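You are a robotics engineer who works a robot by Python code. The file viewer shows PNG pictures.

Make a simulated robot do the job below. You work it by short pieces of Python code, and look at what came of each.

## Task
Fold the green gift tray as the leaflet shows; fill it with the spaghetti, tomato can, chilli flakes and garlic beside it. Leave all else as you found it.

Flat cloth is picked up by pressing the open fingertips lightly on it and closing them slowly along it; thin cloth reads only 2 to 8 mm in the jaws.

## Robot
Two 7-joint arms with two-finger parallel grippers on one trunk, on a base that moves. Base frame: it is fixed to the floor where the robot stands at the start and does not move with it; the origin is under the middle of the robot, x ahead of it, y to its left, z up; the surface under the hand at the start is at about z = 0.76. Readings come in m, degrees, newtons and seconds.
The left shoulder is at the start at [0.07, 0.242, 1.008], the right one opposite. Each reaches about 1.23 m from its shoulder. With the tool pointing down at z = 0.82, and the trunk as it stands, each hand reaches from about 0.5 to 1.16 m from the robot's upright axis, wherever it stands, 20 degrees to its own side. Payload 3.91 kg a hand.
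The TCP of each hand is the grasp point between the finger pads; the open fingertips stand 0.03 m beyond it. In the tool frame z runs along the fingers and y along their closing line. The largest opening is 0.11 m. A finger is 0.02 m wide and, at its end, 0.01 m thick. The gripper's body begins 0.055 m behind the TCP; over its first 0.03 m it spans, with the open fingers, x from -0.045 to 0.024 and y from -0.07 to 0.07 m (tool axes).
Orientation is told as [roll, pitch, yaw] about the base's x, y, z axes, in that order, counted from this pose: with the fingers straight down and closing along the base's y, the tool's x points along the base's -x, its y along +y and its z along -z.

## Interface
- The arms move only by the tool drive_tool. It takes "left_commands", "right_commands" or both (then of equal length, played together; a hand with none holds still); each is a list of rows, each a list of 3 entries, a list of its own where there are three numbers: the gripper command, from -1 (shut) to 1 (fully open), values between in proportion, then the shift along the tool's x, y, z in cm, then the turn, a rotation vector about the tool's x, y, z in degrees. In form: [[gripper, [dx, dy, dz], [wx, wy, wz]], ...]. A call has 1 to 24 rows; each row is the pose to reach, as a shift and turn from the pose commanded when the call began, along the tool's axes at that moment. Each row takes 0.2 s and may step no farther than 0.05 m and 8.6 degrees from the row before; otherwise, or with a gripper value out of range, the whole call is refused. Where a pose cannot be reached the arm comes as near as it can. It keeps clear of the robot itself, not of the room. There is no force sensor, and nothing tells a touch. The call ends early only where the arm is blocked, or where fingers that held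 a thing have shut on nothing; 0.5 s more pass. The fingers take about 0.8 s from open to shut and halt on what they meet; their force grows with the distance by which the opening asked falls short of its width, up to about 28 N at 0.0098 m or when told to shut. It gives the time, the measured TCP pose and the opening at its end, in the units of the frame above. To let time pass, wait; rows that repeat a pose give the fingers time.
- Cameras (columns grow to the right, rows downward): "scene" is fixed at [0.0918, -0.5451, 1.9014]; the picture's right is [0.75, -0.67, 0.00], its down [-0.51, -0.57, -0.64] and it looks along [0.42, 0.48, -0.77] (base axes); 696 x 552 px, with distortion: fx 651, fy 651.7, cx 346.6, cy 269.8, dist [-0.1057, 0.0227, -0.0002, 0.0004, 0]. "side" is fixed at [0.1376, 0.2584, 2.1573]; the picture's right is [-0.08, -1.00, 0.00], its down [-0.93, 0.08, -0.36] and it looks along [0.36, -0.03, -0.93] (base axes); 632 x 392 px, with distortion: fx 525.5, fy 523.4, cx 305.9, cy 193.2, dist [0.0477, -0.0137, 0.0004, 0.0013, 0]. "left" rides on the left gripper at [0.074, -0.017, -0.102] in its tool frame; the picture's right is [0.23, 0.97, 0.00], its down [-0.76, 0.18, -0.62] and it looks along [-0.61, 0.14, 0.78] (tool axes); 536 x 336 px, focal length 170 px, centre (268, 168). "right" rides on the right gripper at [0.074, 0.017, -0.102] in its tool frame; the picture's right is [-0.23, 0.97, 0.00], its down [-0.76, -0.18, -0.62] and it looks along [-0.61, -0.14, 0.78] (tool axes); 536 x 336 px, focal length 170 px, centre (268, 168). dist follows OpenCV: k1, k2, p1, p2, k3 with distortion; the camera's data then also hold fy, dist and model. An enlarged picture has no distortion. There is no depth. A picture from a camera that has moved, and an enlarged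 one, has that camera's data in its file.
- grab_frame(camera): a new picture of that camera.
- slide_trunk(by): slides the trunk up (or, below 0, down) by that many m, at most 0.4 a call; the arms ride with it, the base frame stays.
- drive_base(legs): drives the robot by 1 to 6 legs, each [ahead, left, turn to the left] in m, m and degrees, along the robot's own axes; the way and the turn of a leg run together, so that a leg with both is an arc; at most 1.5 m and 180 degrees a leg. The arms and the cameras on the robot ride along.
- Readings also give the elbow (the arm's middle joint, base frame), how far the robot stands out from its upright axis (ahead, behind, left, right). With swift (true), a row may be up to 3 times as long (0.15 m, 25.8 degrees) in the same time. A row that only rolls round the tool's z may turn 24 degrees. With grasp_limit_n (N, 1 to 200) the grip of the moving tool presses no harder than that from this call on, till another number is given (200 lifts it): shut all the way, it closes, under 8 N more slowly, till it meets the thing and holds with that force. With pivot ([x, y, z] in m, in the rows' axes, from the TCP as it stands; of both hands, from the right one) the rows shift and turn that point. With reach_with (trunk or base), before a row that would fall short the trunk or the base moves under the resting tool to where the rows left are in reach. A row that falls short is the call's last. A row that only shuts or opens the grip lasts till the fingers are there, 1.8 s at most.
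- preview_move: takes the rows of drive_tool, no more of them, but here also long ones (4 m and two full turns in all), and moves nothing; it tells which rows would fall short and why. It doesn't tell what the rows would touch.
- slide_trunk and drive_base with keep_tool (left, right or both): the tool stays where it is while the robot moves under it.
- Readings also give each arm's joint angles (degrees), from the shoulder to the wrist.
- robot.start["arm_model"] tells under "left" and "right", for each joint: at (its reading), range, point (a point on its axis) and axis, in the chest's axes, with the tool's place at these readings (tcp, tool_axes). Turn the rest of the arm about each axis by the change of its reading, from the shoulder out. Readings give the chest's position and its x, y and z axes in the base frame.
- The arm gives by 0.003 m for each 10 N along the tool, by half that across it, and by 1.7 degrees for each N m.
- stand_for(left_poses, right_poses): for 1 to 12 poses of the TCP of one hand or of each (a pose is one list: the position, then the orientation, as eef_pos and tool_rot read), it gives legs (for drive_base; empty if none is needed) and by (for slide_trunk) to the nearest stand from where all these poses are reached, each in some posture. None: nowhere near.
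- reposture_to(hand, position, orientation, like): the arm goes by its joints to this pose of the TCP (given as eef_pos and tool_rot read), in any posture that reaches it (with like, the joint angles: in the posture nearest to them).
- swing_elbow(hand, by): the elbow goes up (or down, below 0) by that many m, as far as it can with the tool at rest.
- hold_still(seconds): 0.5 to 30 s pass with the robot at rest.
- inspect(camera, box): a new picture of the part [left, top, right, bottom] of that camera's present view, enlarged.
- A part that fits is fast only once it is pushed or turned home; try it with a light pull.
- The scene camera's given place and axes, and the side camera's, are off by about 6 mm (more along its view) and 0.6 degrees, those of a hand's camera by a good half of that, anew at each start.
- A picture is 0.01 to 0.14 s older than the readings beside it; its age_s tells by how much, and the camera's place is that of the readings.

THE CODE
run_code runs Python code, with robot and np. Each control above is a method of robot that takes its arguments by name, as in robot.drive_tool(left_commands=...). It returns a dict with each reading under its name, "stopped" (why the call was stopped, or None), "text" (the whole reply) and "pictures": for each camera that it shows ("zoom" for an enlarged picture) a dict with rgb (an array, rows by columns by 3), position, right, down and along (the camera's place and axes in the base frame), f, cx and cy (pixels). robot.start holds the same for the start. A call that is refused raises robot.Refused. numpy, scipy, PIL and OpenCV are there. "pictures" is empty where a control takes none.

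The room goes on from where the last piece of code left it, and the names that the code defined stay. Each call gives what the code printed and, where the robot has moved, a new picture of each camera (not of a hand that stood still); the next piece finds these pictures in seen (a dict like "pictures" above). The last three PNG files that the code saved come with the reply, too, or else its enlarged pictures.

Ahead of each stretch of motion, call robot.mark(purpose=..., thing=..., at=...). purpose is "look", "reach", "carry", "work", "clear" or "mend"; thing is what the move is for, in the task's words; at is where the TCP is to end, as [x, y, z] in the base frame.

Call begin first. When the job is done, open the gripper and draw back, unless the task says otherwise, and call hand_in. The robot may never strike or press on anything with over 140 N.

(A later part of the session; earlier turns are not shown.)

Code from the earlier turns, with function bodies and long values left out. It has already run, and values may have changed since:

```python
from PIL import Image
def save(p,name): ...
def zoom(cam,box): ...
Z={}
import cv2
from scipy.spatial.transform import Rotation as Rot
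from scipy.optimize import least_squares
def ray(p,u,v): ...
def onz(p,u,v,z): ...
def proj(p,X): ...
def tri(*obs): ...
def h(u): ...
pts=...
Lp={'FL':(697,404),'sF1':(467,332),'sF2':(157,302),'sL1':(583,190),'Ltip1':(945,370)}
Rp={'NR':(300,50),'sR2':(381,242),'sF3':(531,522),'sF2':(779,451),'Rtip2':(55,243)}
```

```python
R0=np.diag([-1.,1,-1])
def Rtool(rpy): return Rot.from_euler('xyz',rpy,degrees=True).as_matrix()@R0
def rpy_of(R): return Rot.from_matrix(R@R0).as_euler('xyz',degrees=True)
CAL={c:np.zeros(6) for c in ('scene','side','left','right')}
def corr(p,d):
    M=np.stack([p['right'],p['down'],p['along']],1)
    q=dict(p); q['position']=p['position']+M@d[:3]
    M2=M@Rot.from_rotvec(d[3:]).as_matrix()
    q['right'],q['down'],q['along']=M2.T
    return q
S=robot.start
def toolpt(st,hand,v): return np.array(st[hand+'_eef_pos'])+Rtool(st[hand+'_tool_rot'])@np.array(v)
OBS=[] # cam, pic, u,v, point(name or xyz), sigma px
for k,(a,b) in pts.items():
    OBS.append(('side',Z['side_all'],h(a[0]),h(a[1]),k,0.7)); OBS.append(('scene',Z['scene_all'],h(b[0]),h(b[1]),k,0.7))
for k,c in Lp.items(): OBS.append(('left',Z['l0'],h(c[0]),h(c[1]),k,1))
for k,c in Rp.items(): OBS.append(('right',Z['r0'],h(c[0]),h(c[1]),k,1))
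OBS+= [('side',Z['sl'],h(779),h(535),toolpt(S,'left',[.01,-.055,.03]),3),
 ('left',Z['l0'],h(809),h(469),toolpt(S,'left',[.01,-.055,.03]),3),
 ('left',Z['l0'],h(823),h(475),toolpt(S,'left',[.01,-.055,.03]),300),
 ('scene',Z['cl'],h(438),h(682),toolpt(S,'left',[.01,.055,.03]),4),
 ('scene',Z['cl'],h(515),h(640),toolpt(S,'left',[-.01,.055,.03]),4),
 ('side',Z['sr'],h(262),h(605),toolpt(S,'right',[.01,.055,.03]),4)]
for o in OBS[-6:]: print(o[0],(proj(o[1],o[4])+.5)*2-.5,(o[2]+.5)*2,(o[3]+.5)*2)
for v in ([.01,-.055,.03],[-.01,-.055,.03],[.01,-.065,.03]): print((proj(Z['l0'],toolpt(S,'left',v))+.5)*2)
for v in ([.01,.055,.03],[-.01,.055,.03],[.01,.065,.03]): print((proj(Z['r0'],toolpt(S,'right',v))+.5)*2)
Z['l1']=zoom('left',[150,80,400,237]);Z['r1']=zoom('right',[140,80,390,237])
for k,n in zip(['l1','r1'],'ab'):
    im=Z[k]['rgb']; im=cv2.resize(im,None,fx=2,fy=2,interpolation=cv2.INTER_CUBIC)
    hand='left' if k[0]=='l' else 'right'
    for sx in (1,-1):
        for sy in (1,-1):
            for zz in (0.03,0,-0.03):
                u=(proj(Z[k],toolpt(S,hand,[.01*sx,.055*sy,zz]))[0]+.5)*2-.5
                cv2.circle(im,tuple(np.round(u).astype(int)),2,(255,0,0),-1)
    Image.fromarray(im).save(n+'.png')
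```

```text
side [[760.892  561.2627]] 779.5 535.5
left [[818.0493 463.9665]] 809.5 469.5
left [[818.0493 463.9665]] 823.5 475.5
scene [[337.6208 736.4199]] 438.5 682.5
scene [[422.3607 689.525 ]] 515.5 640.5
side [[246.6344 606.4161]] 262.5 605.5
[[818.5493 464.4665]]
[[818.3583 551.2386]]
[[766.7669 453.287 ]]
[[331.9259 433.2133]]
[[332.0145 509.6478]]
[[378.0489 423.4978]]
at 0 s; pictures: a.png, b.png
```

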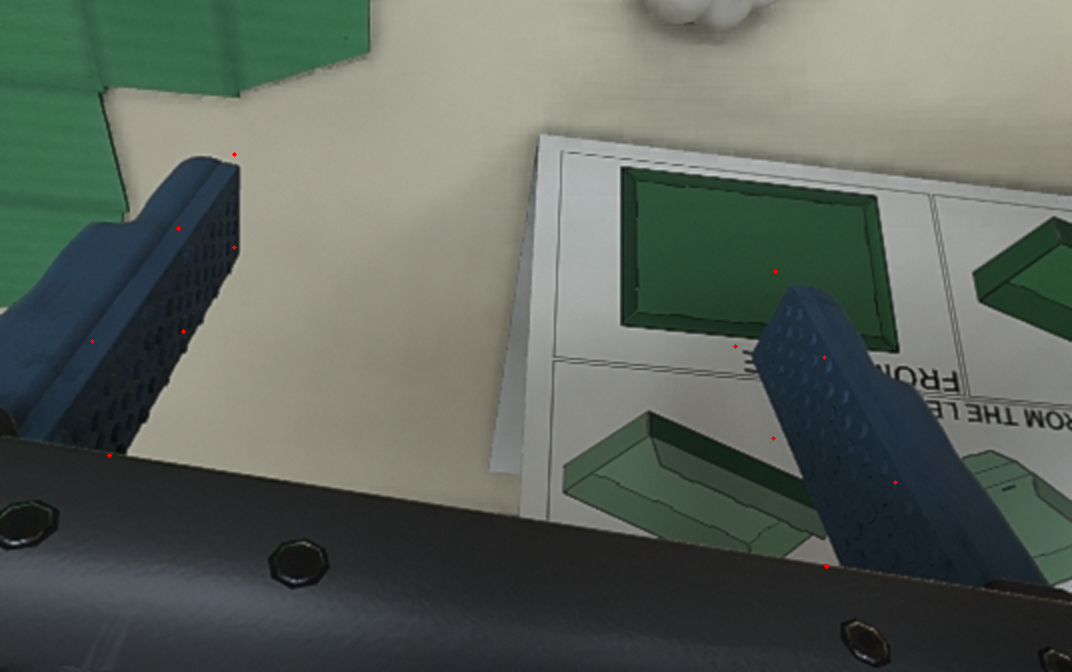

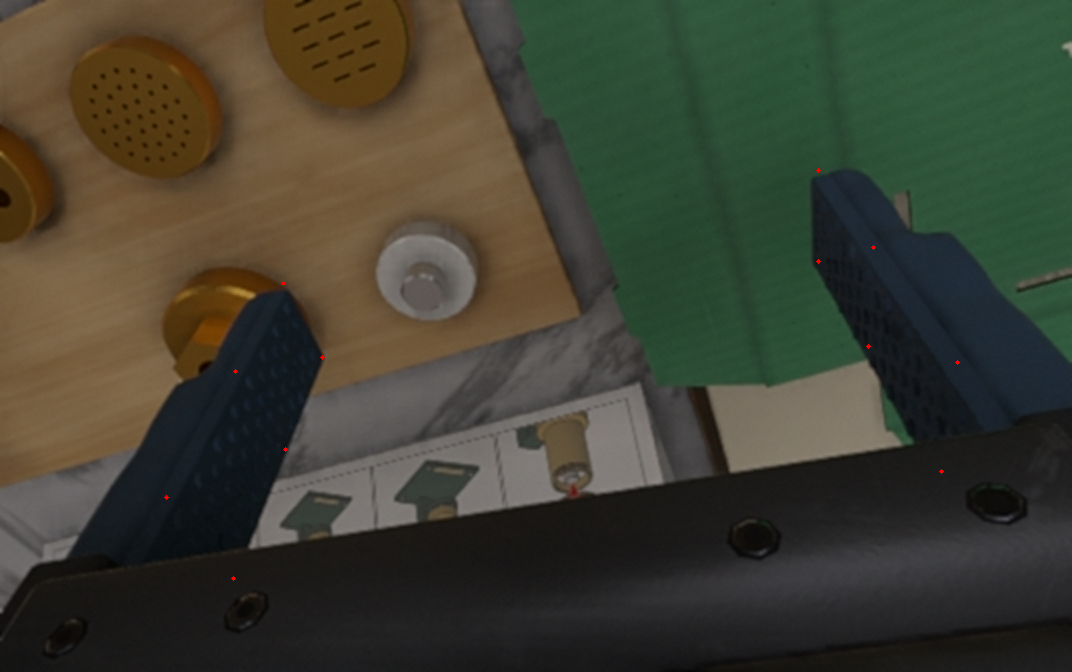

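```python
OBS=OBS[:-6]
w=.0095
OBS+= [('side',Z['sl'],h(779),h(535),toolpt(S,'left',[w,-.055,.03]),3),
 ('scene',Z['cl'],h(438),h(682),toolpt(S,'left',[w,.055,.03]),3),
 ('scene',Z['cl'],h(515),h(640),toolpt(S,'left',[-w,.055,.03]),3),
 ('side',Z['sr'],h(266),h(604),toolpt(S,'right',[w,.055,.03]),4),
 ('left',Z['l1'],h(240),h(166),toolpt(S,'left',[w,-.055,.03]),2),
 ('left',Z['l1'],h(240),h(254),toolpt(S,'left',[-w,-.055,.03]),2),
 ('left',Z['l1'],h(791),h(285),toolpt(S,'left',[w,.055,.03]),2),
 ('left',Z['l1'],h(752),h(354),toolpt(S,'left',[-w,.055,.03]),2),
 ('right',Z['r1'],h(812),h(178),toolpt(S,'right',[w,.055,.03]),2),
 ('right',Z['r1'],h(813),h(262),toolpt(S,'right',[-w,.055,.03]),2),
 ('right',Z['r1'],h(288),h(290),toolpt(S,'right',[w,-.055,.03]),2),
 ('right',Z['r1'],h(323),h(358),toolpt(S,'right',[-w,-.055,.03]),2)]
def BA(OBS,z0=0.80,zsig=1,free3=()):
    names=sorted({o[4] for o in OBS if isinstance(o[4],str)})
    cams=['scene','side','left','right']
    x0=[np.zeros(24),[z0]]
    for n in names:
        o=[o for o in OBS if isinstance(o[4],str) and o[4]==n][0]; x0.append(onz(o[1],o[2],o[3],z0)[:2])
    x0=np.concatenate(x0)
    sig=np.concatenate([[.004,.004,.008]+[np.radians(.45)]*3]*2+[[.002,.002,.004]+[np.radians(.25)]*3]*2)
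    def res(x):
        r=[x[:24]/sig,[(x[24]-z0)/zsig]]
        for c,p,u,v,X,s in OBS:
            if isinstance(X,str): i=25+2*names.index(X); X=np.array([x[i],x[i+1],x[24]])
            i=cams.index(c); r.append((proj(corr(p,x[6*i:6*i+6]),X)[0]-[u,v])/s)
        return np.concatenate(r)
    sol=least_squares(res,x0,x_scale=0.01)
    cov=np.linalg.inv(sol.jac.T@sol.jac)
    return {c:sol.x[6*i:6*i+6] for i,c in enumerate(cams)},sol.x[24],{n:sol.x[25+2*i:27+2*i] for i,n in enumerate(names)},sol.fun,np.sqrt(np.diag(cov))
CAL,ZB,P2,fun,sd=BA(OBS)
for c in CAL: print(c,CAL[c][:3],np.degrees(CAL[c][3:]))
print(ZB,sd[24:27],P2,np.round(fun,1))
def cz(cam,box): return corr(zoom(cam,box),CAL[cam])
def cg(cam): return corr(robot.grab_frame(camera=cam)['pictures'][cam],CAL[cam])
def topview(p,xr,yr,z,res=0.0005,grid=0.05):
    xs=np.arange(xr[1],xr[0],-res); ys=np.arange(yr[1],yr[0],-res)
    Y,X=np.meshgrid(ys,xs); uv=proj(p,np.stack([X.ravel(),Y.ravel(),np.full(X.size,z)],1)).astype(np.float32).reshape(*X.shape,2)
    im=cv2.remap(p['rgb'],uv[...,0],uv[...,1],cv2.INTER_CUBIC)
    if grid:
        for x in np.arange(np.ceil(xr[0]/grid)*grid,xr[1],grid):
            for y in np.arange(np.ceil(yr[0]/grid)*grid,yr[1],grid):
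                cv2.drawMarker(im,(int(round((yr[1]-y)/res)),int(round((xr[1]-x)/res))),(255,255,0),cv2.MARKER_CROSS,6)
            cv2.putText(im,'%.2f'%x,(0,int((xr[1]-x)/res)),0,.45,(255,255,255))
        for y in np.arange(np.ceil(yr[0]/grid)*grid,yr[1],grid): cv2.putText(im,'%.2f'%y,(int((yr[1]-y)/res)-15,12),0,.4,(255,255,255))
    return im
Image.fromarray(topview(cz('side',[60,40,560,350]),(0.35,1.1),(-0.5,0.9),ZB,res=0.001)).save('a.png')
Image.fromarray(topview(corr(Z['side_all'],CAL['side']),(0.38,0.95),(-0.38,0.32),ZB)).save('b.png')
```

```text
scene [-0.0004  0.0016  0.0032] [-0.2746 -0.6641 -0.3333]
side [0.0009 0.     0.0041] [-0.1881 -0.1804 -0.5013]
left [-0.0024 -0.0026  0.0034] [-0.0746  0.0448 -0.1674]
right [ 0.0002 -0.0002 -0.0034] [ 0.0772 -0.0827  0.1173]
0.7991249943389334 [0.0012 0.0009 0.0007] {'FL': array([0.7557, 0.1771]), 'Ftip1': array([0.86  , 0.1679]), 'Ltip1': array([0.7193, 0.2736]), 'Ltip2': array([0.5177, 0.2451]), 'NL': array([0.5093, 0.1417]), 'NR': array([ 0.5629, -0.2349]), 'Ntip1': array([0.4119, 0.1037]), 'Ntip2': array([ 0.4595, -0.2264]), 'Rtip2': array([ 0.5991, -0.3315]), 'sF1': array([0.748 , 0.0949]), 'sF2': array([ 0.7634, -0.0141]), 'sF3': array([ 0.7793, -0.123 ]), 'sL1': array([0.6899, 0.1471]), 'sL2': array([0.5811, 0.1318]), 'sN1': array([0.5399, 0.0653]), 'sN2': array([ 0.5554, -0.044 ]), 'sN3': array([ 0.5709, -0.1532]), 'sR2': array([ 0.6286, -0.2054])} [-0.1  0.4  0.4 -0.6 -1.5 -0.7  0.2  0.   0.5 -0.4 -0.4 -1.1 -1.2 -1.3  0.8 -0.3  0.2 -0.7  0.1 -0.1 -0.8  0.3 -0.3  0.5 -0.   0.2 -0.7 -0.8 -0.2 -1.  -0.7
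  0.   1.2 -0.1 -0.5  0.8 -0.7 -0.2  0.3  0.2  0.4  0.4  0.8 -0.1 -0.3 -0.5  0.3 -0.   0.6 -0.   0.1  0.1 -0.  -0.2  0.4  0.3 -0.   0.2  0.1  0.  -0.2  0.7
  0.6  0.1 -0.5  0.3  0.5  0.2 -0.5 -0.2  0.9  0.2  0.1  0.3  0.4  0.1 -0.4  0.4 -0.7 -0.5  0.1  0.  -0.4 -0.4 -0.1 -0.4  0.4  0.4  0.1  0.3 -0.4 -0.4 -0.
 -0.7 -1.  -0.3  0.5 -0.4 -0.   0.1  0.2  0.1  0.2  0.2  0.1 -0.2 -0.1 -0.3 -1.   0.1  0.5  0.2  0.8 -0.2  0.2 -0.4 -0.1  0.  -0.1 -0.3  0.1  0.4 -0.2  1.1
 -0.2  0.  -0.6 -0.2 -0.2  0.1 -0.5 -0.3  0.3 -0.1  0.2 -0.2  0.1  0.4 -0.2  0.7 -0.1]
at 0 s; pictures: a.png, b.png
```

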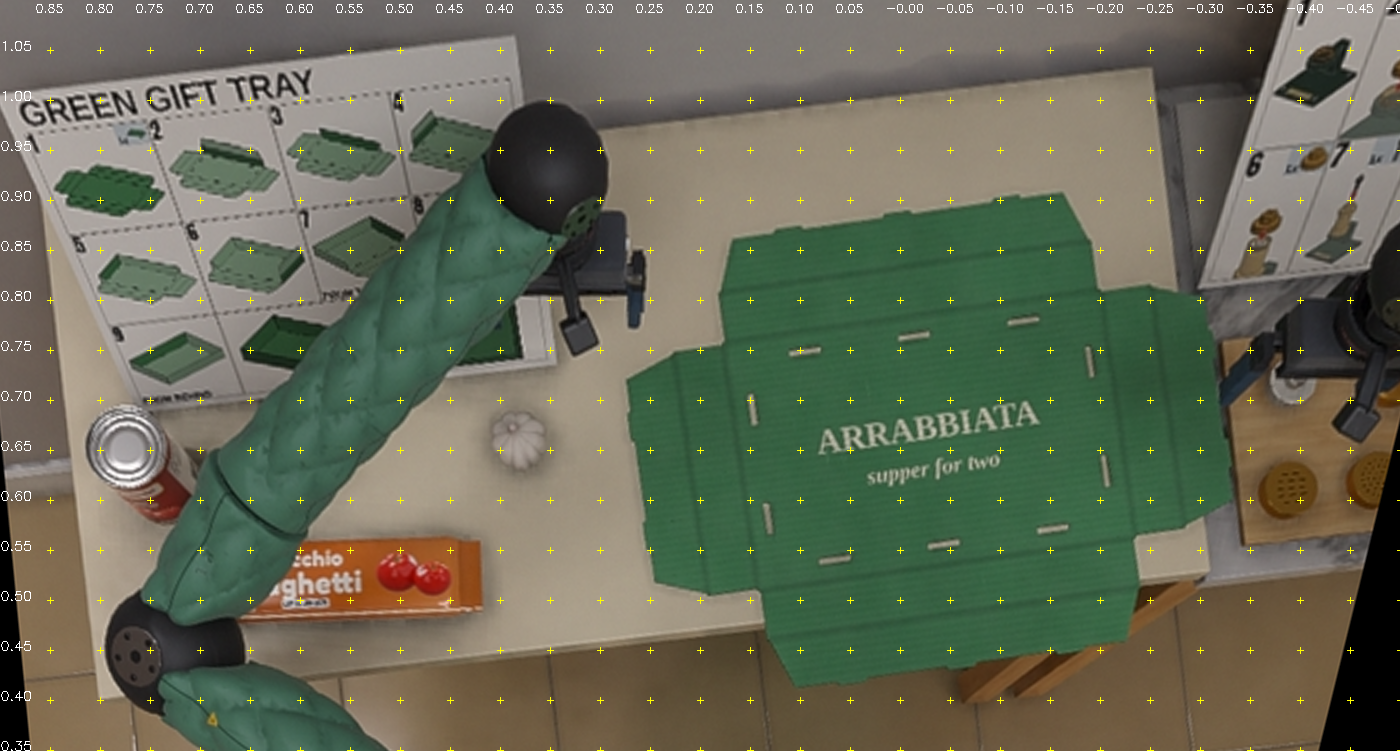

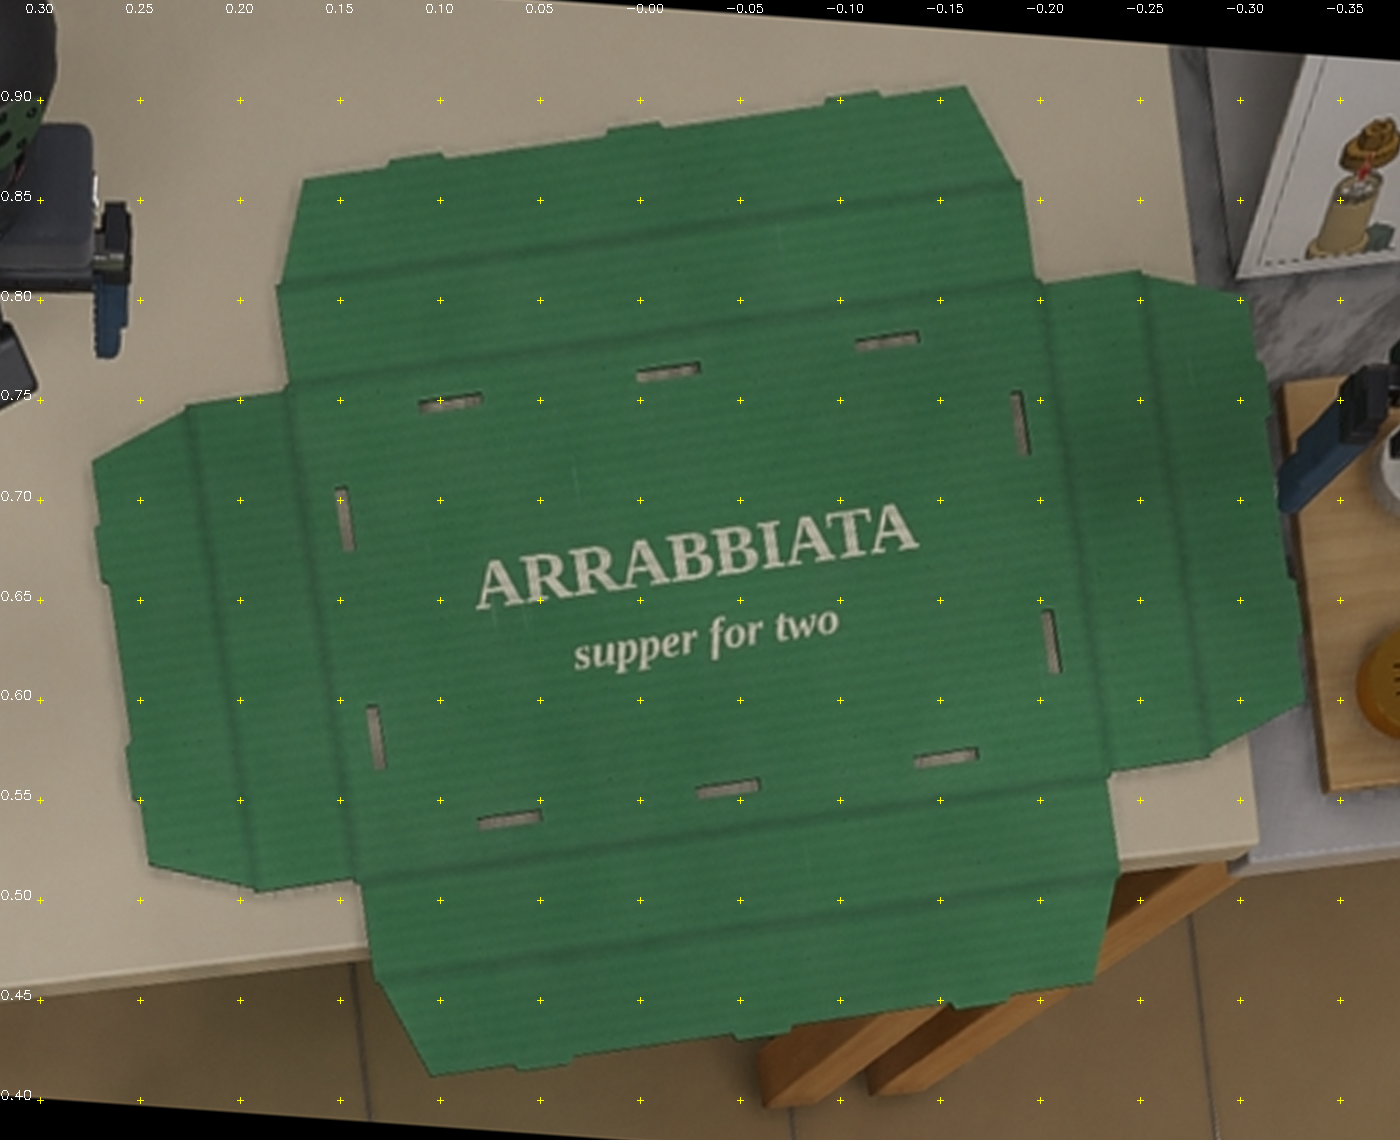

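```python
SL={'sF1':(.105,.11),'sF2':(.105,0),'sF3':(.105,-.11),'sN1':(-.105,.11),'sN2':(-.105,0),'sN3':(-.105,-.11),'sL1':(.055,.17),'sL2':(-.055,.17),'sR1':(.055,-.17),'sR2':(-.055,-.17)}
def fit2(D):
    A=np.array([SL[k] for k in D if k in SL]);B=np.array([D[k][:2] for k in D if k in SL])
    a=A-A.mean(0);b=B-B.mean(0)
    th=np.arctan2((a[:,0]*b[:,1]-a[:,1]*b[:,0]).sum(),(a*b).sum())
    R=np.array([[np.cos(th),-np.sin(th)],[np.sin(th),np.cos(th)]]);c=B.mean(0)-R@A.mean(0)
    return np.array([c[0],c[1],np.degrees(th)]),np.abs(A@R.T+c-B).max()
TR,e=fit2(P2);print(TR,e)
def T(u,v,z=0,tr=None):
    tr=TR if tr is None else tr; t=np.radians(tr[2])
    return np.array([tr[0]+u*np.cos(t)-v*np.sin(t),tr[1]+u*np.sin(t)+v*np.cos(t),ZB+z+0*u])
def trayview(p,ur,vr,z=0,res=0.0005):
    us=np.arange(ur[1],ur[0],-res); vs=np.arange(vr[1],vr[0],-res)
    V,U=np.meshgrid(vs,us); uv=proj(p,T(U.ravel(),V.ravel(),z).T).astype(np.float32).reshape(*U.shape,2)
    return cv2.remap(p['rgb'],uv[...,0],uv[...,1],cv2.INTER_CUBIC),us,vs
def look(cam,X,wpx):
    p=cg(cam); u,v=proj(p,X)[0]; H,W=p['rgb'].shape[:2]; hp=wpx*H/W
    u=np.clip(u,wpx/2,W-wpx/2); v=np.clip(v,hp/2,H-hp/2)
    return cz(cam,[u-wpx/2,v-hp/2,u+wpx/2,v+hp/2])
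p=look('side',T(.17,0),105)
im,us,vs=trayview(p,(0.09,0.245),(-.008,.008)); 
print([(round(u,4),int(g[0]),int(g[1])) for u,g in zip(us,im.mean(1)) if u>.222 or .168<u<.182 or .119<u<.131 or .099<u<.111])
im,us,vs=trayview(p,(0.22,0.235),(.03,.06)); print([(round(u,4),int(g[0])) for u,g in zip(us,im.mean(1))])
y=TR[2]
LP=[list(T(.22,.03,.03))+[0,0,y-90],list(T(.07,.03,.085))+[0,0,y-90],list(T(0,.285,.03))+[0,0,y],list(T(0,.14,.085))+[0,0,y],list(T(.04,.04,.03))+[0,0,y]]
RP=[list(T(-.05,-.02,.03))+[0,-25,y],list(T(0,-.285,.02))+[0,0,y],list(T(-.22,-.03,.02))+[0,0,y+90],list(T(-.07,-.03,.085))+[0,0,y+90],list(T(-.11,-.03,.035))+[0,0,y+90]]
print(robot.stand_for(left_poses=[[float(x) for x in q] for q in LP],right_poses=[[float(x) for x in q] for q in RP]))
def big(p,name,k=2):
    im=p['rgb'] if isinstance(p,dict) else p
    Image.fromarray(cv2.resize(im,None,fx=k,fy=k,interpolation=cv2.INTER_CUBIC)).save(name+'.png')
Z['nr']=look('scene',T(-.15,-.22),116);big(Z['nr'],'a')
Z['fl']=look('left',T(.16,.15),89);big(Z['fl'],'b')
```

```text
[ 0.6594 -0.029   8.1131] 0.0004722838077414193
[(np.float64(0.245), 153, 142), (np.float64(0.2445), 153, 141), (np.float64(0.244), 153, 141), (np.float64(0.2435), 153, 141), (np.float64(0.243), 153, 142), (np.float64(0.2425), 152, 142), (np.float64(0.242), 152, 141), (np.float64(0.2415), 153, 142), (np.float64(0.241), 153, 141), (np.float64(0.2405), 153, 141), (np.float64(0.24), 153, 141), (np.float64(0.2395), 153, 141), (np.float64(0.239), 153, 142), (np.float64(0.2385), 153, 142), (np.float64(0.238), 153, 142), (np.float64(0.2375), 152, 142), (np.float64(0.237), 152, 141), (np.float64(0.2365), 151, 141), (np.float64(0.236), 151, 140), (np.float64(0.2355), 150, 140), (np.float64(0.235), 149, 139), (np.float64(0.2345), 148, 138), (np.float64(0.234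), 148, 137), (np.float64(0.2335), 146, 136), (np.float64(0.233), 144, 134), (np.float64(0.2325), 142, 132), (np.float64(0.232), 140, 130), (np.float64(0.2315), 138, 129), (np.float64(0.231), 138, 134), (np.float64(0.2305), 113, 120), (np.float64(0.23), 67, 90), (np.float64(0.2295), 53, 88), (np.float64(0.229), 54, 93), (np.float64(0.2285), 53, 93), (np.float64(0.228), 53, 93), (np.float64(0.2275), 53, 94), (np.float64(0.227), 54, 95), (np.float64(0.2265), 54, 95), (np.float64(0.226), 54, 95), (np.float64(0.2255), 54, 95), (np.float64(0.225), 53, 94), (np.float64(0.2245), 53, 94), (np.float64(0.224), 52, 93), (np.float64(0.2235), 51, 92), (np.float64(0.223), 51, 92), (np.float64(0.2225), 51, 91), (np.float64(0.182), 53, 95), (np.float64(0.1815), 54, 96), (np.float64(0.181), 54, 95), (np.float64(0.1805), 54, 95), (np.float64(0.18), 53, 94), (np.float64(0.1795), 53, 93), (np.float64(0.179), 52, 92), (np.float64(0.1785), 52, 90), (np.float64(0.178), 51, 88), (np.float64(0.1775), 50, 87), (np.float64(0.177), 50, 86), (np.float64(0.1765), 49, 84), (np.float64(0.176), 49, 83), (np.float64(0.1755), 48, 82), (np.float64(0.175), 48, 82), (np.float64(0.1745), 48, 82), (np.float64(0.174), 49, 84), (np.float64(0.1735), 50, 85), (np.float64(0.173), 50, 85), (np.float64(0.1725), 50, 86), (np.float64(0.172), 51, 87), (np.float64(0.1715), 52, 89), (np.float64(0.171), 53, 90), (np.float64(0.1705), 53, 92), (np.float64(0.17), 55, 94), (np.float64(0.1695), 55, 95), (np.float64(0.169), 55, 95), (np.float64(0.1685), 56, 95), (np.float64(0.131), 56, 97), (np.float64(0.1305), 56, 96), (np.float64(0.13), 56, 96), (np.float64(0.1295), 55, 95), (np.float64(0.129), 55, 93), (np.float64(0.1285), 54, 92), (np.float64(0.128), 53, 90), (np.float64(0.1275), 52, 89), (np.float64(0.127), 52, 87), (np.float64(0.1265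), 51, 86), (np.float64(0.126), 51, 85), (np.float64(0.1255), 50, 84), (np.float64(0.125), 51, 85), (np.float64(0.1245), 52, 86), (np.float64(0.124), 52, 88), (np.float64(0.1235), 53, 89), (np.float64(0.123), 53, 89), (np.float64(0.1225), 53, 90), (np.float64(0.122), 53, 91), (np.float64(0.1215), 53, 91), (np.float64(0.121), 53, 92), (np.float64(0.1205), 54, 93), (np.float64(0.12), 54, 94), (np.float64(0.1195), 55, 95), (np.float64(0.111), 58, 99), (np.float64(0.1105), 59, 100), (np.float64(0.11), 59, 101), (np.float64(0.1095), 61, 103), (np.float64(0.109), 69, 107), (np.float64(0.1085), 53, 84), (np.float64(0.108), 13, 31), (np.float64(0.1075), 26, 32), (np.float64(0.107), 88, 86), (np.float64(0.1065), 116, 110), (np.float64(0.106), 113, 106), (np.float64(0.1055), 112, 105), (np.float64(0.105), 114, 107), (np.float64(0.1045), 115, 108), (np.float64(0.104), 115, 108), (np.float64(0.1035), 114, 108), (np.float64(0.103), 111, 111), (np.float64(0.1025), 90, 104), (np.float64(0.102), 66, 96), (np.float64(0.1015), 58, 98), (np.float64(0.101), 57, 100), (np.float64(0.1005), 57, 100), (np.float64(0.1), 56, 99), (np.float64(0.0995), 55, 98)]
[(np.float64(0.235), 152), (np.float64(0.2345), 152), (np.float64(0.234), 152), (np.float64(0.2335), 152), (np.float64(0.233), 151), (np.float64(0.2325), 151), (np.float64(0.232), 150), (np.float64(0.2315), 149), (np.float64(0.231), 148), (np.float64(0.2305), 147), (np.float64(0.23), 146), (np.float64(0.2295), 145), (np.float64(0.229), 143), (np.float64(0.2285), 140), (np.float64(0.228), 138), (np.float64(0.2275), 138), (np.float64(0.227), 117), (np.float64(0.2265), 78), (np.float64(0.226), 58), (np.float64(0.2255), 57), (np.float64(0.225), 56), (np.float64(0.2245), 55), (np.float64(0.224), 55), (np.float64(0.2235), 55), (np.float64(0.223),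 54), (np.float64(0.2225), 54), (np.float64(0.222), 54), (np.float64(0.2215), 54), (np.float64(0.221), 54), (np.float64(0.2205), 54)]
{'stopped': None, 'text': 'legs: []\nby: 0.0', 'legs': [], 'by': 0.0, 'pictures': {}}
at 0 s; pictures: scene, side, a.png, b.png
```

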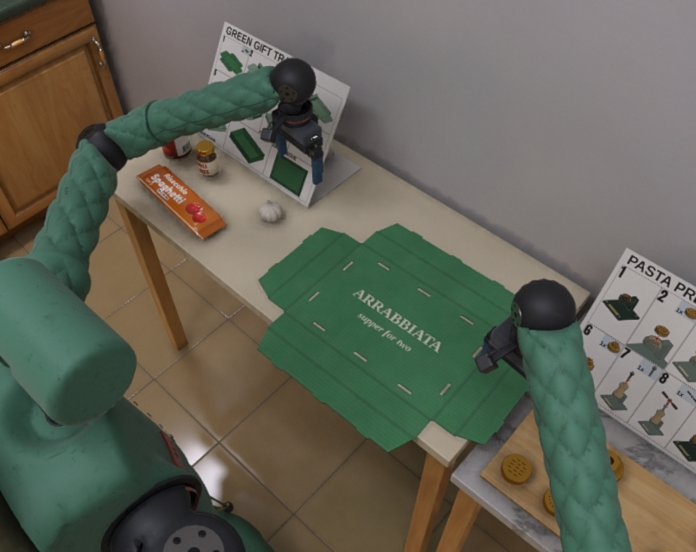

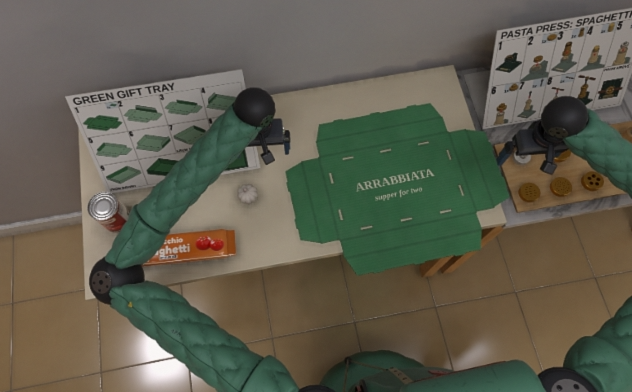

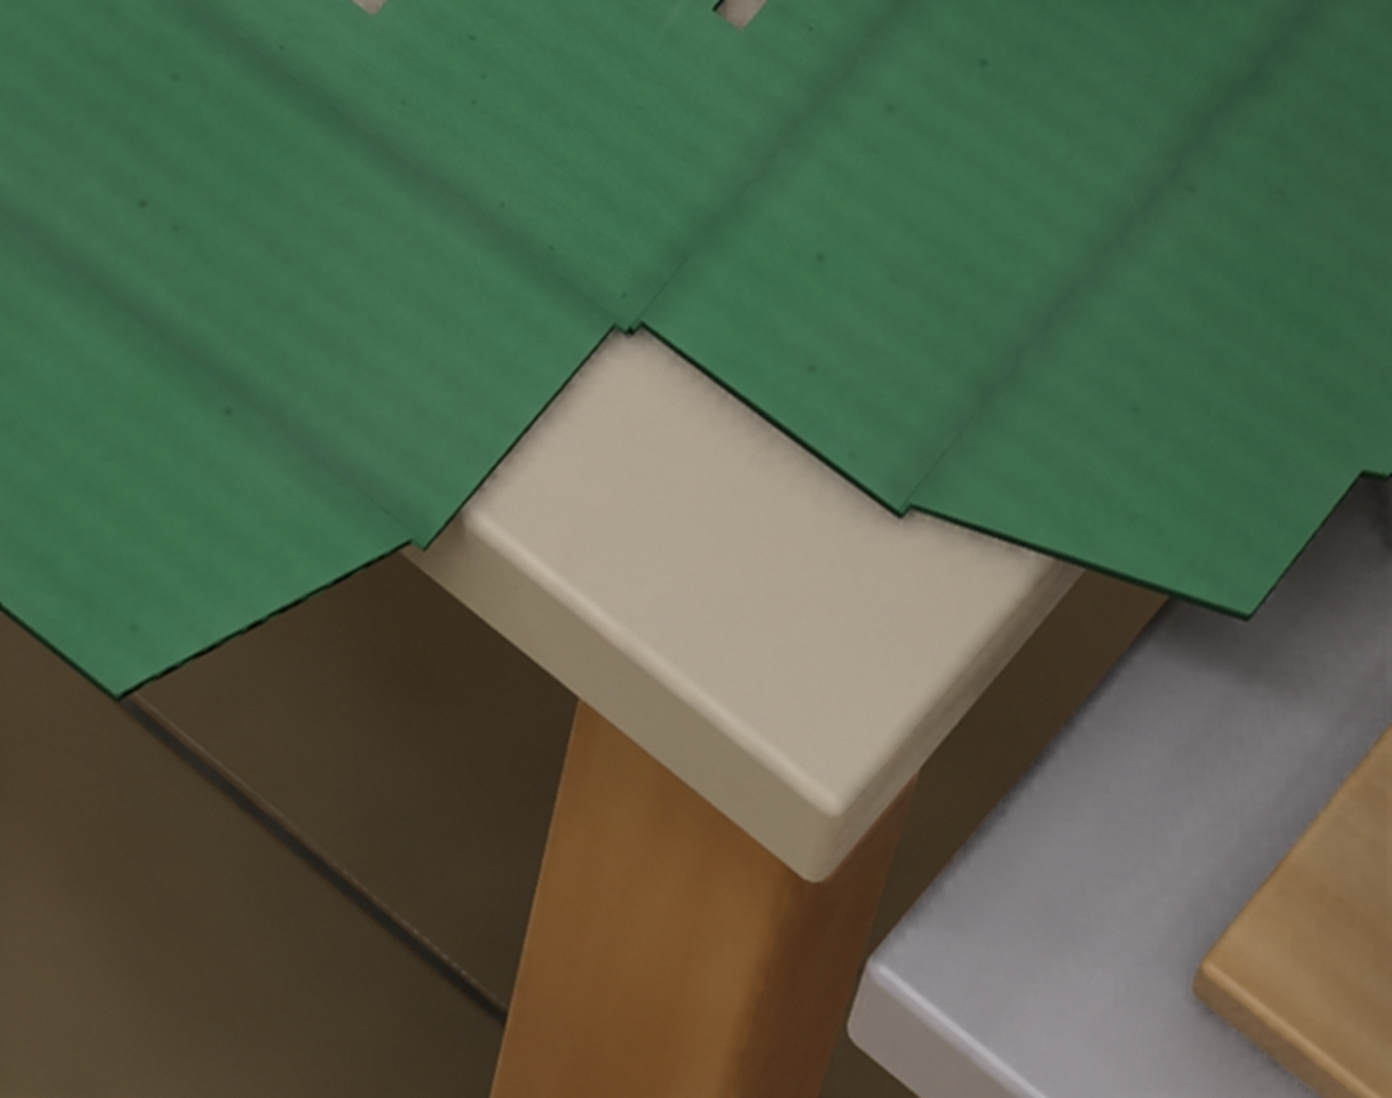

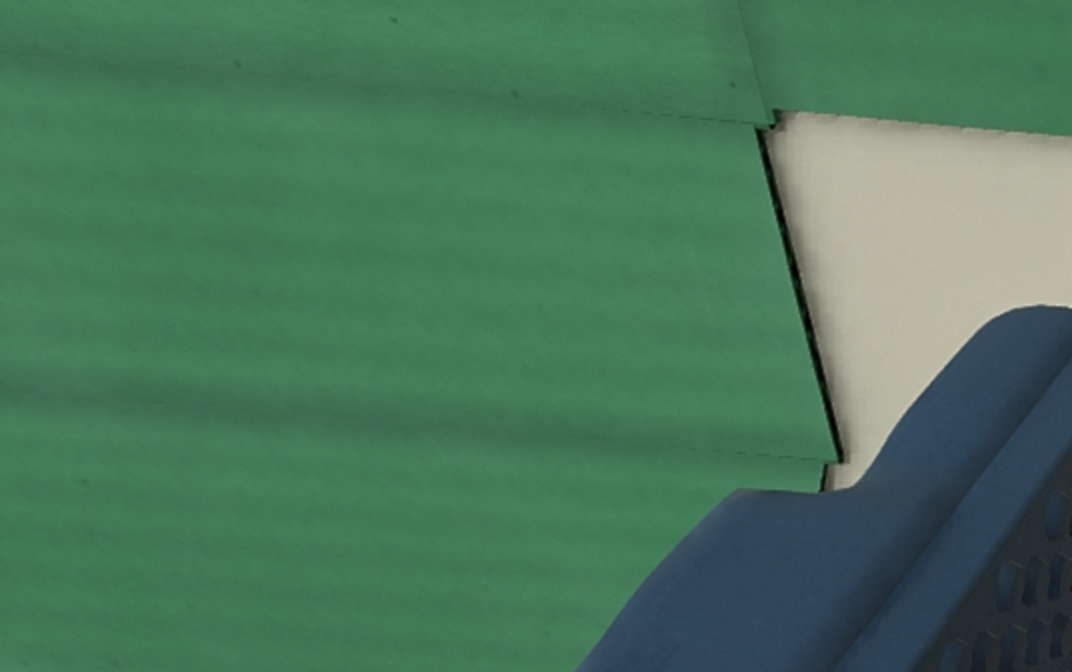

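```python
AM=robot.start['arm_model']
def fk(hand,q,chest,axes):
    m=AM[hand];R=np.eye(3);t=np.zeros(3);P=[]
    for i in range(7):
        p=np.array(m['point'][i]);a=np.array(m['axis'][i]);a=a/np.linalg.norm(a)
        P.append(R@p+t)
        Ri=Rot.from_rotvec(a*np.radians(q[i]-m['at'][i])).as_matrix()
        t=t+R@(p-Ri@p);R=R@Ri
    A=np.array(axes).T
    return chest+A@(R@m['tcp']+t),A@R@np.array(m['tool_axes']).T,[chest+A@p for p in P]
CH=np.array(S['chest position']);AX=S['chest axes']
print(fk('left',S['left_joint angles'],CH,AX)[:2]); print(fk('left',S['left_joint angles'],CH,np.array(AX).T)[:2])
def ik(hand,p,R,q0,chest,axes):
    rg=np.array(AM[hand]['range'])
    q0=np.clip(q0,rg[:,0]+.1,rg[:,1]-.1)
    def f(q):
        a,b,_=fk(hand,q,chest,axes)
        return np.concatenate([(a-p)*1000,Rot.from_matrix(b@R.T).as_rotvec()*300,(q-q0)*0.02])
    s=least_squares(f,q0,bounds=(rg[:,0],rg[:,1]))
    return s.x,np.linalg.norm(s.fun[:6]),fk(hand,s.x,chest,axes)[2][3]
LP2=LP+[[.66,.38,.83,0,0,0],[.6,.73,.88,0,0,0],[.51,.56,.83,0,0,-88]]
for dz in (0,.15,.25):
    print('dz',dz)
    for hand,PP in (('left',LP2),('right',RP)):
        q=np.array(S[hand+'_joint angles'])
        for ps in PP:
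            q,e,el=ik(hand,np.array(ps[:3]),Rtool(ps[3:]),q,CH+[0,0,dz],AX); print(hand,np.round(ps,2),np.round(q),round(e,1),np.round(el,2))
```

```text
(array([0.6997, 0.3249, 0.992 ]), array([[-1.0001,  0.0006,  0.0066],
       [ 0.0006,  1.    ,  0.0012],
       [-0.0066,  0.0012, -1.    ]]))
(array([0.6998, 0.3249, 1.004 ]), array([[-0.9998,  0.0005,  0.024 ],
       [ 0.0006,  1.    ,  0.001 ],
       [-0.024 ,  0.001 , -0.9998]]))
dz 0
left [  0.87   0.03   0.83   0.     0.   -81.89] [  80.   23.  -73.   83.   79. -101.  -25.] 0.0 [0.57 0.42 0.93]
left [  0.72   0.01   0.88   0.     0.   -81.89] [  80.   28.  -71.  104.   85. -106.   -7.] 0.0 [0.56 0.46 0.94]
left [0.62 0.25 0.83 0.   0.   8.11] [  71.   57.  -67.  125.   86. -102.   73.] 0.0 [0.38 0.68 0.92]
left [0.64 0.11 0.88 0.   0.   8.11] [  78.   41.  -68.  120.   89. -107.   85.] 0.0 [0.5  0.57 0.93]
left [0.69 0.02 0.83 0.   0.   8.11] [  77.   30.  -73.  109.   82. -104.   85.] 0.0 [0.55 0.48 0.91]
left [0.66 0.38 0.83 0.   0.   0.  ] [ 73.  67. -69. 117.  87. -98.  49.] 0.0 [0.31 0.73 0.95]
left [0.6  0.73 0.88 0.   0.   0.  ] [ 74.  90. -68. 100.  91. -97.  10.] 0.0 [0.11 0.78 1.01]
left [  0.51   0.56   0.83   0.     0.   -88.  ] [ 72.  95. -71. 126.  92. -90. -57.] 0.0 [0.06 0.78 1.02]
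right [  0.61  -0.06   0.83   0.   -25.     8.11] [  68.   37.  -67.  132.   57. -103.   75.] 0.0 [ 0.49 -0.54  0.85]
right [ 0.7  -0.31  0.82  0.    0.    8.11] [  66.   56.  -59.  113.   81. -105.   45.] 0.0 [ 0.38 -0.67  0.89]
right [ 0.45 -0.09  0.82  0.    0.   98.11] [  68.   40.  -67.  143.   86. -108.    0.] 0.0 [ 0.48 -0.57  0.86]
right [ 0.59 -0.07  0.88  0.    0.   98.11] [  74.   36.  -64.  124.   88. -111.  -13.] 0.0 [ 0.52 -0.53  0.9 ]
right [ 0.55 -0.07  0.83  0.    0.   98.11] [  70.   38.  -66.  129.   85. -108.  -11.] 0.0 [ 0.5  -0.55  0.87]
dz 0.15
left [  0.87   0.03   0.83   0.     0.   -81.89] [ 73.  23. -78.  81.  74. -92. -27.] 0.0 [0.56 0.42 1.01]
left [  0.72   0.01   0.88   0.     0.   -81.89] [ 72.  29. -77. 104.  76. -98. -10.] 0.0 [0.54 0.47 1.02]
left [0.62 0.25 0.83 0.   0.   8.11] [ 59.  57. -70. 122.  73. -93.  70.] 0.0 [0.35 0.68 1.  ]
left [0.64 0.11 0.88 0.   0.   8.11] [  65.   41.  -71.  119.   75. -101.   82.] 0.0 [0.47 0.57 0.99]
left [0.69 0.02 0.83 0.   0.   8.11] [ 65.  30. -75. 107.  70. -98.  81.] 0.0 [0.51 0.48 0.96]
left [0.66 0.38 0.83 0.   0.   0.  ] [ 61.  66. -71. 115.  77. -88.  47.] 0.0 [0.3  0.72 1.05]
left [0.6  0.73 0.88 0.   0.   0.  ] [ 61.  90. -71. 100.  88. -81.  10.] 0.0 [0.11 0.78 1.15]
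left [  0.51   0.56   0.83   0.     0.   -88.  ] [ 57.  93. -75. 123.  81. -74. -56.] 0.0 [0.08 0.78 1.16]
right [  0.61  -0.06   0.83   0.   -25.     8.11] [ 57.  39. -74. 129.  42. -94.  73.] 0.0 [ 0.45 -0.55  0.92]
right [ 0.7  -0.31  0.82  0.    0.    8.11] [ 57.  56. -65. 111.  72. -93.  42.] 0.0 [ 0.35 -0.67  0.99]
right [ 0.45 -0.09  0.82  0.    0.   98.11] [ 61.  43. -82. 139.  67. -98.  -5.] 0.0 [ 0.44 -0.59  0.96]
right [ 0.59 -0.07  0.88  0.    0.   98.11] [ 68.  39. -76. 123.  76. -99. -17.] 0.0 [ 0.49 -0.55  1.  ]
right [ 0.55 -0.07  0.83  0.    0.   98.11] [ 64.  40. -79. 127.  71. -97. -14.] 0.0 [ 0.47 -0.56  0.97]
dz 0.25
left [  0.87   0.03   0.83   0.     0.   -81.89] [ 68.  22. -81.  76.  70. -85. -28.] 0.0 [0.55 0.41 1.07]
left [  0.72   0.01   0.88   0.     0.   -81.89] [ 68.  29. -81. 101.  70. -91. -11.] 0.0 [0.53 0.47 1.07]
left [0.62 0.25 0.83 0.   0.   8.11] [ 52.  55. -72. 118.  65. -87.  68.] 0.0 [0.34 0.67 1.06]
left [0.64 0.11 0.88 0.   0.   8.11] [ 58.  41. -72. 116.  66. -96.  79.] 0.0 [0.44 0.57 1.03]
left [0.69 0.02 0.83 0.   0.   8.11] [ 58.  29. -76. 103.  62. -94.  78.] 0.0 [0.49 0.47 1.  ]
left [0.66 0.38 0.83 0.   0.   0.  ] [ 54.  64. -72. 111.  70. -81.  46.] 0.0 [0.3  0.71 1.11]
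left [0.6  0.73 0.88 0.   0.   0.  ] [ 53.  87. -72.  97.  86. -72.  11.] 0.0 [0.13 0.78 1.23]
left [  0.51   0.56   0.83   0.     0.   -88.  ] [ 49.  88. -77. 119.  74. -66. -54.] 0.0 [0.11 0.78 1.23]
right [  0.61  -0.06   0.83   0.   -25.     8.11] [ 50.  39. -78. 124.  33. -87.  72.] 0.0 [ 0.42 -0.55  0.98]
right [ 0.7  -0.31  0.82  0.    0.    8.11] [ 52.  55. -69. 107.  67. -86.  41.] 0.0 [ 0.35 -0.66  1.06]
right [ 0.45 -0.09  0.82  0.    0.   98.11] [ 56.  44. -90. 134.  56. -90.  -8.] 0.0 [ 0.42 -0.59  1.03]
right [ 0.59 -0.07  0.88  0.    0.   98.11] [ 64.  39. -83. 120.  68. -92. -18.] 0.0 [ 0.47 -0.55  1.07]
right [ 0.55 -0.07  0.83  0.    0.   98.11] [ 60.  40. -86. 123.  63. -90. -16.] 0.0 [ 0.45 -0.56  1.04]
at 0 s; pictures: none, as the robot has not moved
```

```python
from scipy.spatial.transform import Slerp
from scipy.interpolate import PchipInterpolator
ST=S
CMD={}
def sync(st,hands=('left','right')):
    for hd in hands:
        g=CMD[hd][2] if hd in CMD else 0.11
        CMD[hd]=(np.array(st[hd+'_eef_pos']),Rtool(st[hd+'_tool_rot']),g)
def rows_of(hand,poses):
    p0,Rc,_=CMD[hand]
    return [[float(np.clip(g/0.055-1,-1,1)),[float(x) for x in Rc.T@(p-p0)*100],[float(x) for x in np.degrees(Rot.from_matrix(Rc.T@R).as_rotvec())]] for p,R,g in poses]
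def report(st,hands=('left','right')):
    for hd in hands:
        p=np.array(st[hd+'_eef_pos']);c=CMD[hd]
        print(hd,'pos',p,'err mm',np.round((p-c[0])*1000,1),'rot',st[hd+'_tool_rot'],'rerr',np.round(np.degrees(Rot.from_matrix(Rtool(st[hd+'_tool_rot'])@c[1].T).as_rotvec()),1),'gap',st[hd+'_finger_gap'],'elb',np.round(st[hd+'_elbow'],2),'q',np.round(st[hd+'_joint angles']))
    print('t',st['time_s'],'stopped',st['stopped'])
def play(left=None,right=None,quiet=False,**kw):
    global ST
    D={k:list(v) for k,v in (('left',left),('right',right)) if v is not None}
    n=max(len(v) for v in D.values())
    for v in D.values(): v+= [v[-1]]*(n-len(v))
    nch=int(np.ceil(n/24)); m=int(np.ceil(n/nch))
    for i in range(0,n,m):
        ST=robot.drive_tool(**{k+'_commands':rows_of(k,v[i:i+m]) for k,v in D.items()},**kw)
        for k,v in D.items(): CMD[k]=v[i:i+m][-1]
        if ST['stopped']:
            print(ST['text']); report(ST); raise RuntimeError('stopped')
    if not quiet: report(ST,D.keys())
    return ST
def path(start,wps,vmax=0.04,wmax=7.5,nmin=2,rollmax=None):
    """flowing path through waypoints (pos,R,gap), eased at both ends"""
    W=[start]+list(wps)
    rv=[np.zeros(3)]+[Rot.from_matrix(w[1]@start[1].T).as_rotvec() for w in wps]
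    d=[max(np.linalg.norm(b[0]-a[0])/vmax,np.degrees(np.linalg.norm(rb-ra))/wmax,abs(b[2]-a[2])/0.03,0.5) for a,b,ra,rb in zip(W,W[1:],rv,rv[1:])]
    s=np.r_[0,np.cumsum(d)]
    f=PchipInterpolator(s,np.array([np.r_[w[0],r,w[2]] for w,r in zip(W,rv)]))
    n=max(nmin,int(np.ceil(s[-1])))
    while True:
        wt=np.ones(n)
        if n>=3: wt[0]=wt[-1]=.45
        if n>=7: wt[0]=wt[-1]=.3; wt[1]=wt[-2]=.7
        X=f(np.r_[0,np.cumsum(wt)]/wt.sum()*s[-1])
        if np.linalg.norm(np.diff(X[:,:3],axis=0),axis=1).max()<=vmax*1.1 and np.degrees(np.linalg.norm(np.diff(X[:,3:6],axis=0),axis=1).max())<=wmax*1.1: break
        n+=1
    return [(x[:3],Rot.from_rotvec(x[3:6]).as_matrix()@start[1],float(x[6])) for x in X[1:]]
def prev(left=None,right=None):
    D={k:list(v) for k,v in (('left',left),('right',right)) if v is not None}
    n=max(len(v) for v in D.values())
    for v in D.values(): v+= [v[-1]]*(n-len(v))
    idx=np.unique(np.round(np.linspace(0,n-1,min(n,24))).astype(int))
    print(robot.preview_move(**{k+'_commands':rows_of(k,[v[i] for i in idx]) for k,v in D.items()})['text'])
def mark(purpose,thing,at): robot.mark(purpose=purpose,thing=thing,at=[round(float(x),4) for x in at])
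mark('reach','green gift tray',T(-.045,-.02,.035))
ST=robot.slide_trunk(by=0.25,keep_tool='both'); print(ST['text']); sync(ST)
```

```text
time_s: 4.2
left_eef_pos: [0.7086, 0.326, 0.9851]
left_tool_rot: [0.1, 0.1, 0.0]
left_finger_gap: 0.1098
left_joint angles: [62.5, 58.3, -64.0, 112.8, 77.5, -97.1, 50.4]
left_elbow: [0.3562, 0.6848, 1.1241]
right_eef_pos: [0.6437, -0.3222, 0.974]
right_tool_rot: [0.0, 0.1, 0.0]
right_finger_gap: 0.11
right_joint angles: [57.7, 62.2, -61.6, 121.3, 76.9, -96.5, 54.6]
right_elbow: [0.316, -0.7049, 1.1229]
trunk travel left (down, up): [-0.703, 0.237]
robot x, y, heading: [0.0035, 0.0009, -0.1]
stands out: [0.768, 0.27, 0.779, 0.799]
chest position: [0.0097, -0.0006, 1.2555]
chest axes: [[1.0, 0.0, -0.0082], [0.0, 1.0, 0.0001], [0.0082, -0.0001, 1.0]]
at 4 s; pictures: scene, side
```

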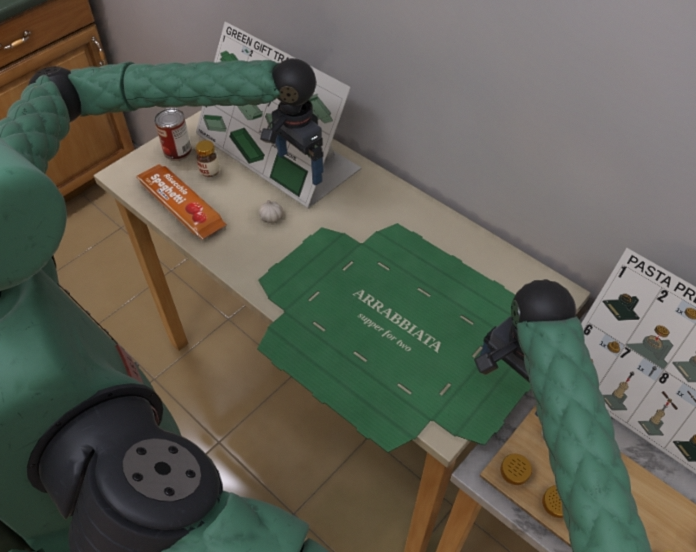

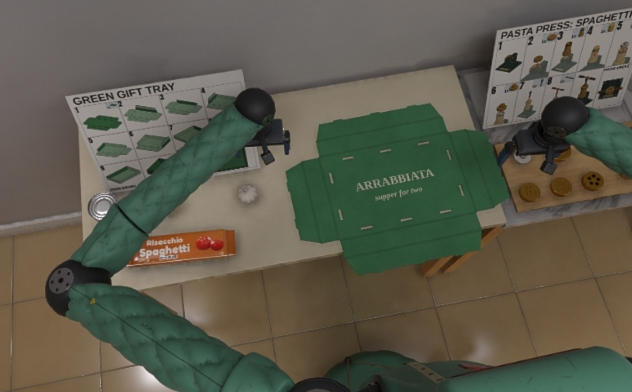

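```python
WALL={'far':(np.array([1,0]),.125),'left':(np.array([0,1]),.19),'right':(np.array([0,-1]),.19),'near':(np.array([-1,0]),.125)}
def Wp(wall,s,z,t):
    n,d=WALL[wall]; uv=n*(d+s)+np.abs(n[::-1])*t
    return T(uv[0],uv[1],z)
def fpose(wall,s,z,g,t,yaw,lean=0):
    """pose with the outer finger's pad edge at s (outward of the floor crease), z (above the board); lean>0: top leans outward"""
    n=Wp(wall,1,0,0)-Wp(wall,0,0,0)
    R=Rot.from_rotvec(np.cross([0,0,1],n)*np.radians(lean)).as_matrix()@Rtool([0,0,TR[2]+yaw])
    sg=np.sign(R[:,1]@n)
    return (Wp(wall,s,z,t)-R@[0,sg*g/2,.03],R,g)
def hpose(u,v,z,pitch,g=.11,yaw=0):
    R=Rtool([0,pitch,TR[2]+yaw])
    return (T(u,v,z)-R@[-.0095*np.sign(pitch),0,.03],R,g)
F=lambda s,z,g=.03,lean=0: fpose('far',s,z,g,.033,-90,lean)
H=lambda z: hpose(-.03,-.025,z,-20)
a=F(.112,.008); mid=(np.array([.78,.14,.96]),Rtool([0,0,-45]),.07)
L=path(CMD['left'],[mid,F(.108,.05),a]); b=H(.006)
R_=path(CMD['right'],[(np.array([.61,-.12,.92]),Rtool([0,-14,6]),.11),b],vmax=.03)
print(len(L),len(R_)); prev(L,R_)
mark('reach','green gift tray',a[0])
play(L,R_)
big(cg('left'),'a');big(cg('right'),'b')
```

```text
17 14
every row is in reach
left pos [0.8749 0.0348 0.8396] err mm [ 0.3 -0.2  2.5] rot [-0.1, 0.1, -81.7] rerr [0.1 0.1 0.2] gap 0.0313 elb [0.55 0.42 1.07] q [ 68.  23. -79.  79.  69. -88. -28.]
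right pos [ 0.63   -0.0583  0.8401] err mm [-1.9 -0.1  3.5] rot [0.3, -20.1, 7.9] rerr [ 0.3 -0.1 -0.1] gap 0.11 elb [ 0.42 -0.55  0.99] q [ 51.  38. -75. 122.  40. -89.  70.]
t 8.8 stopped None
at 9 s; pictures: scene, right, left, side, a.png, b.png
```

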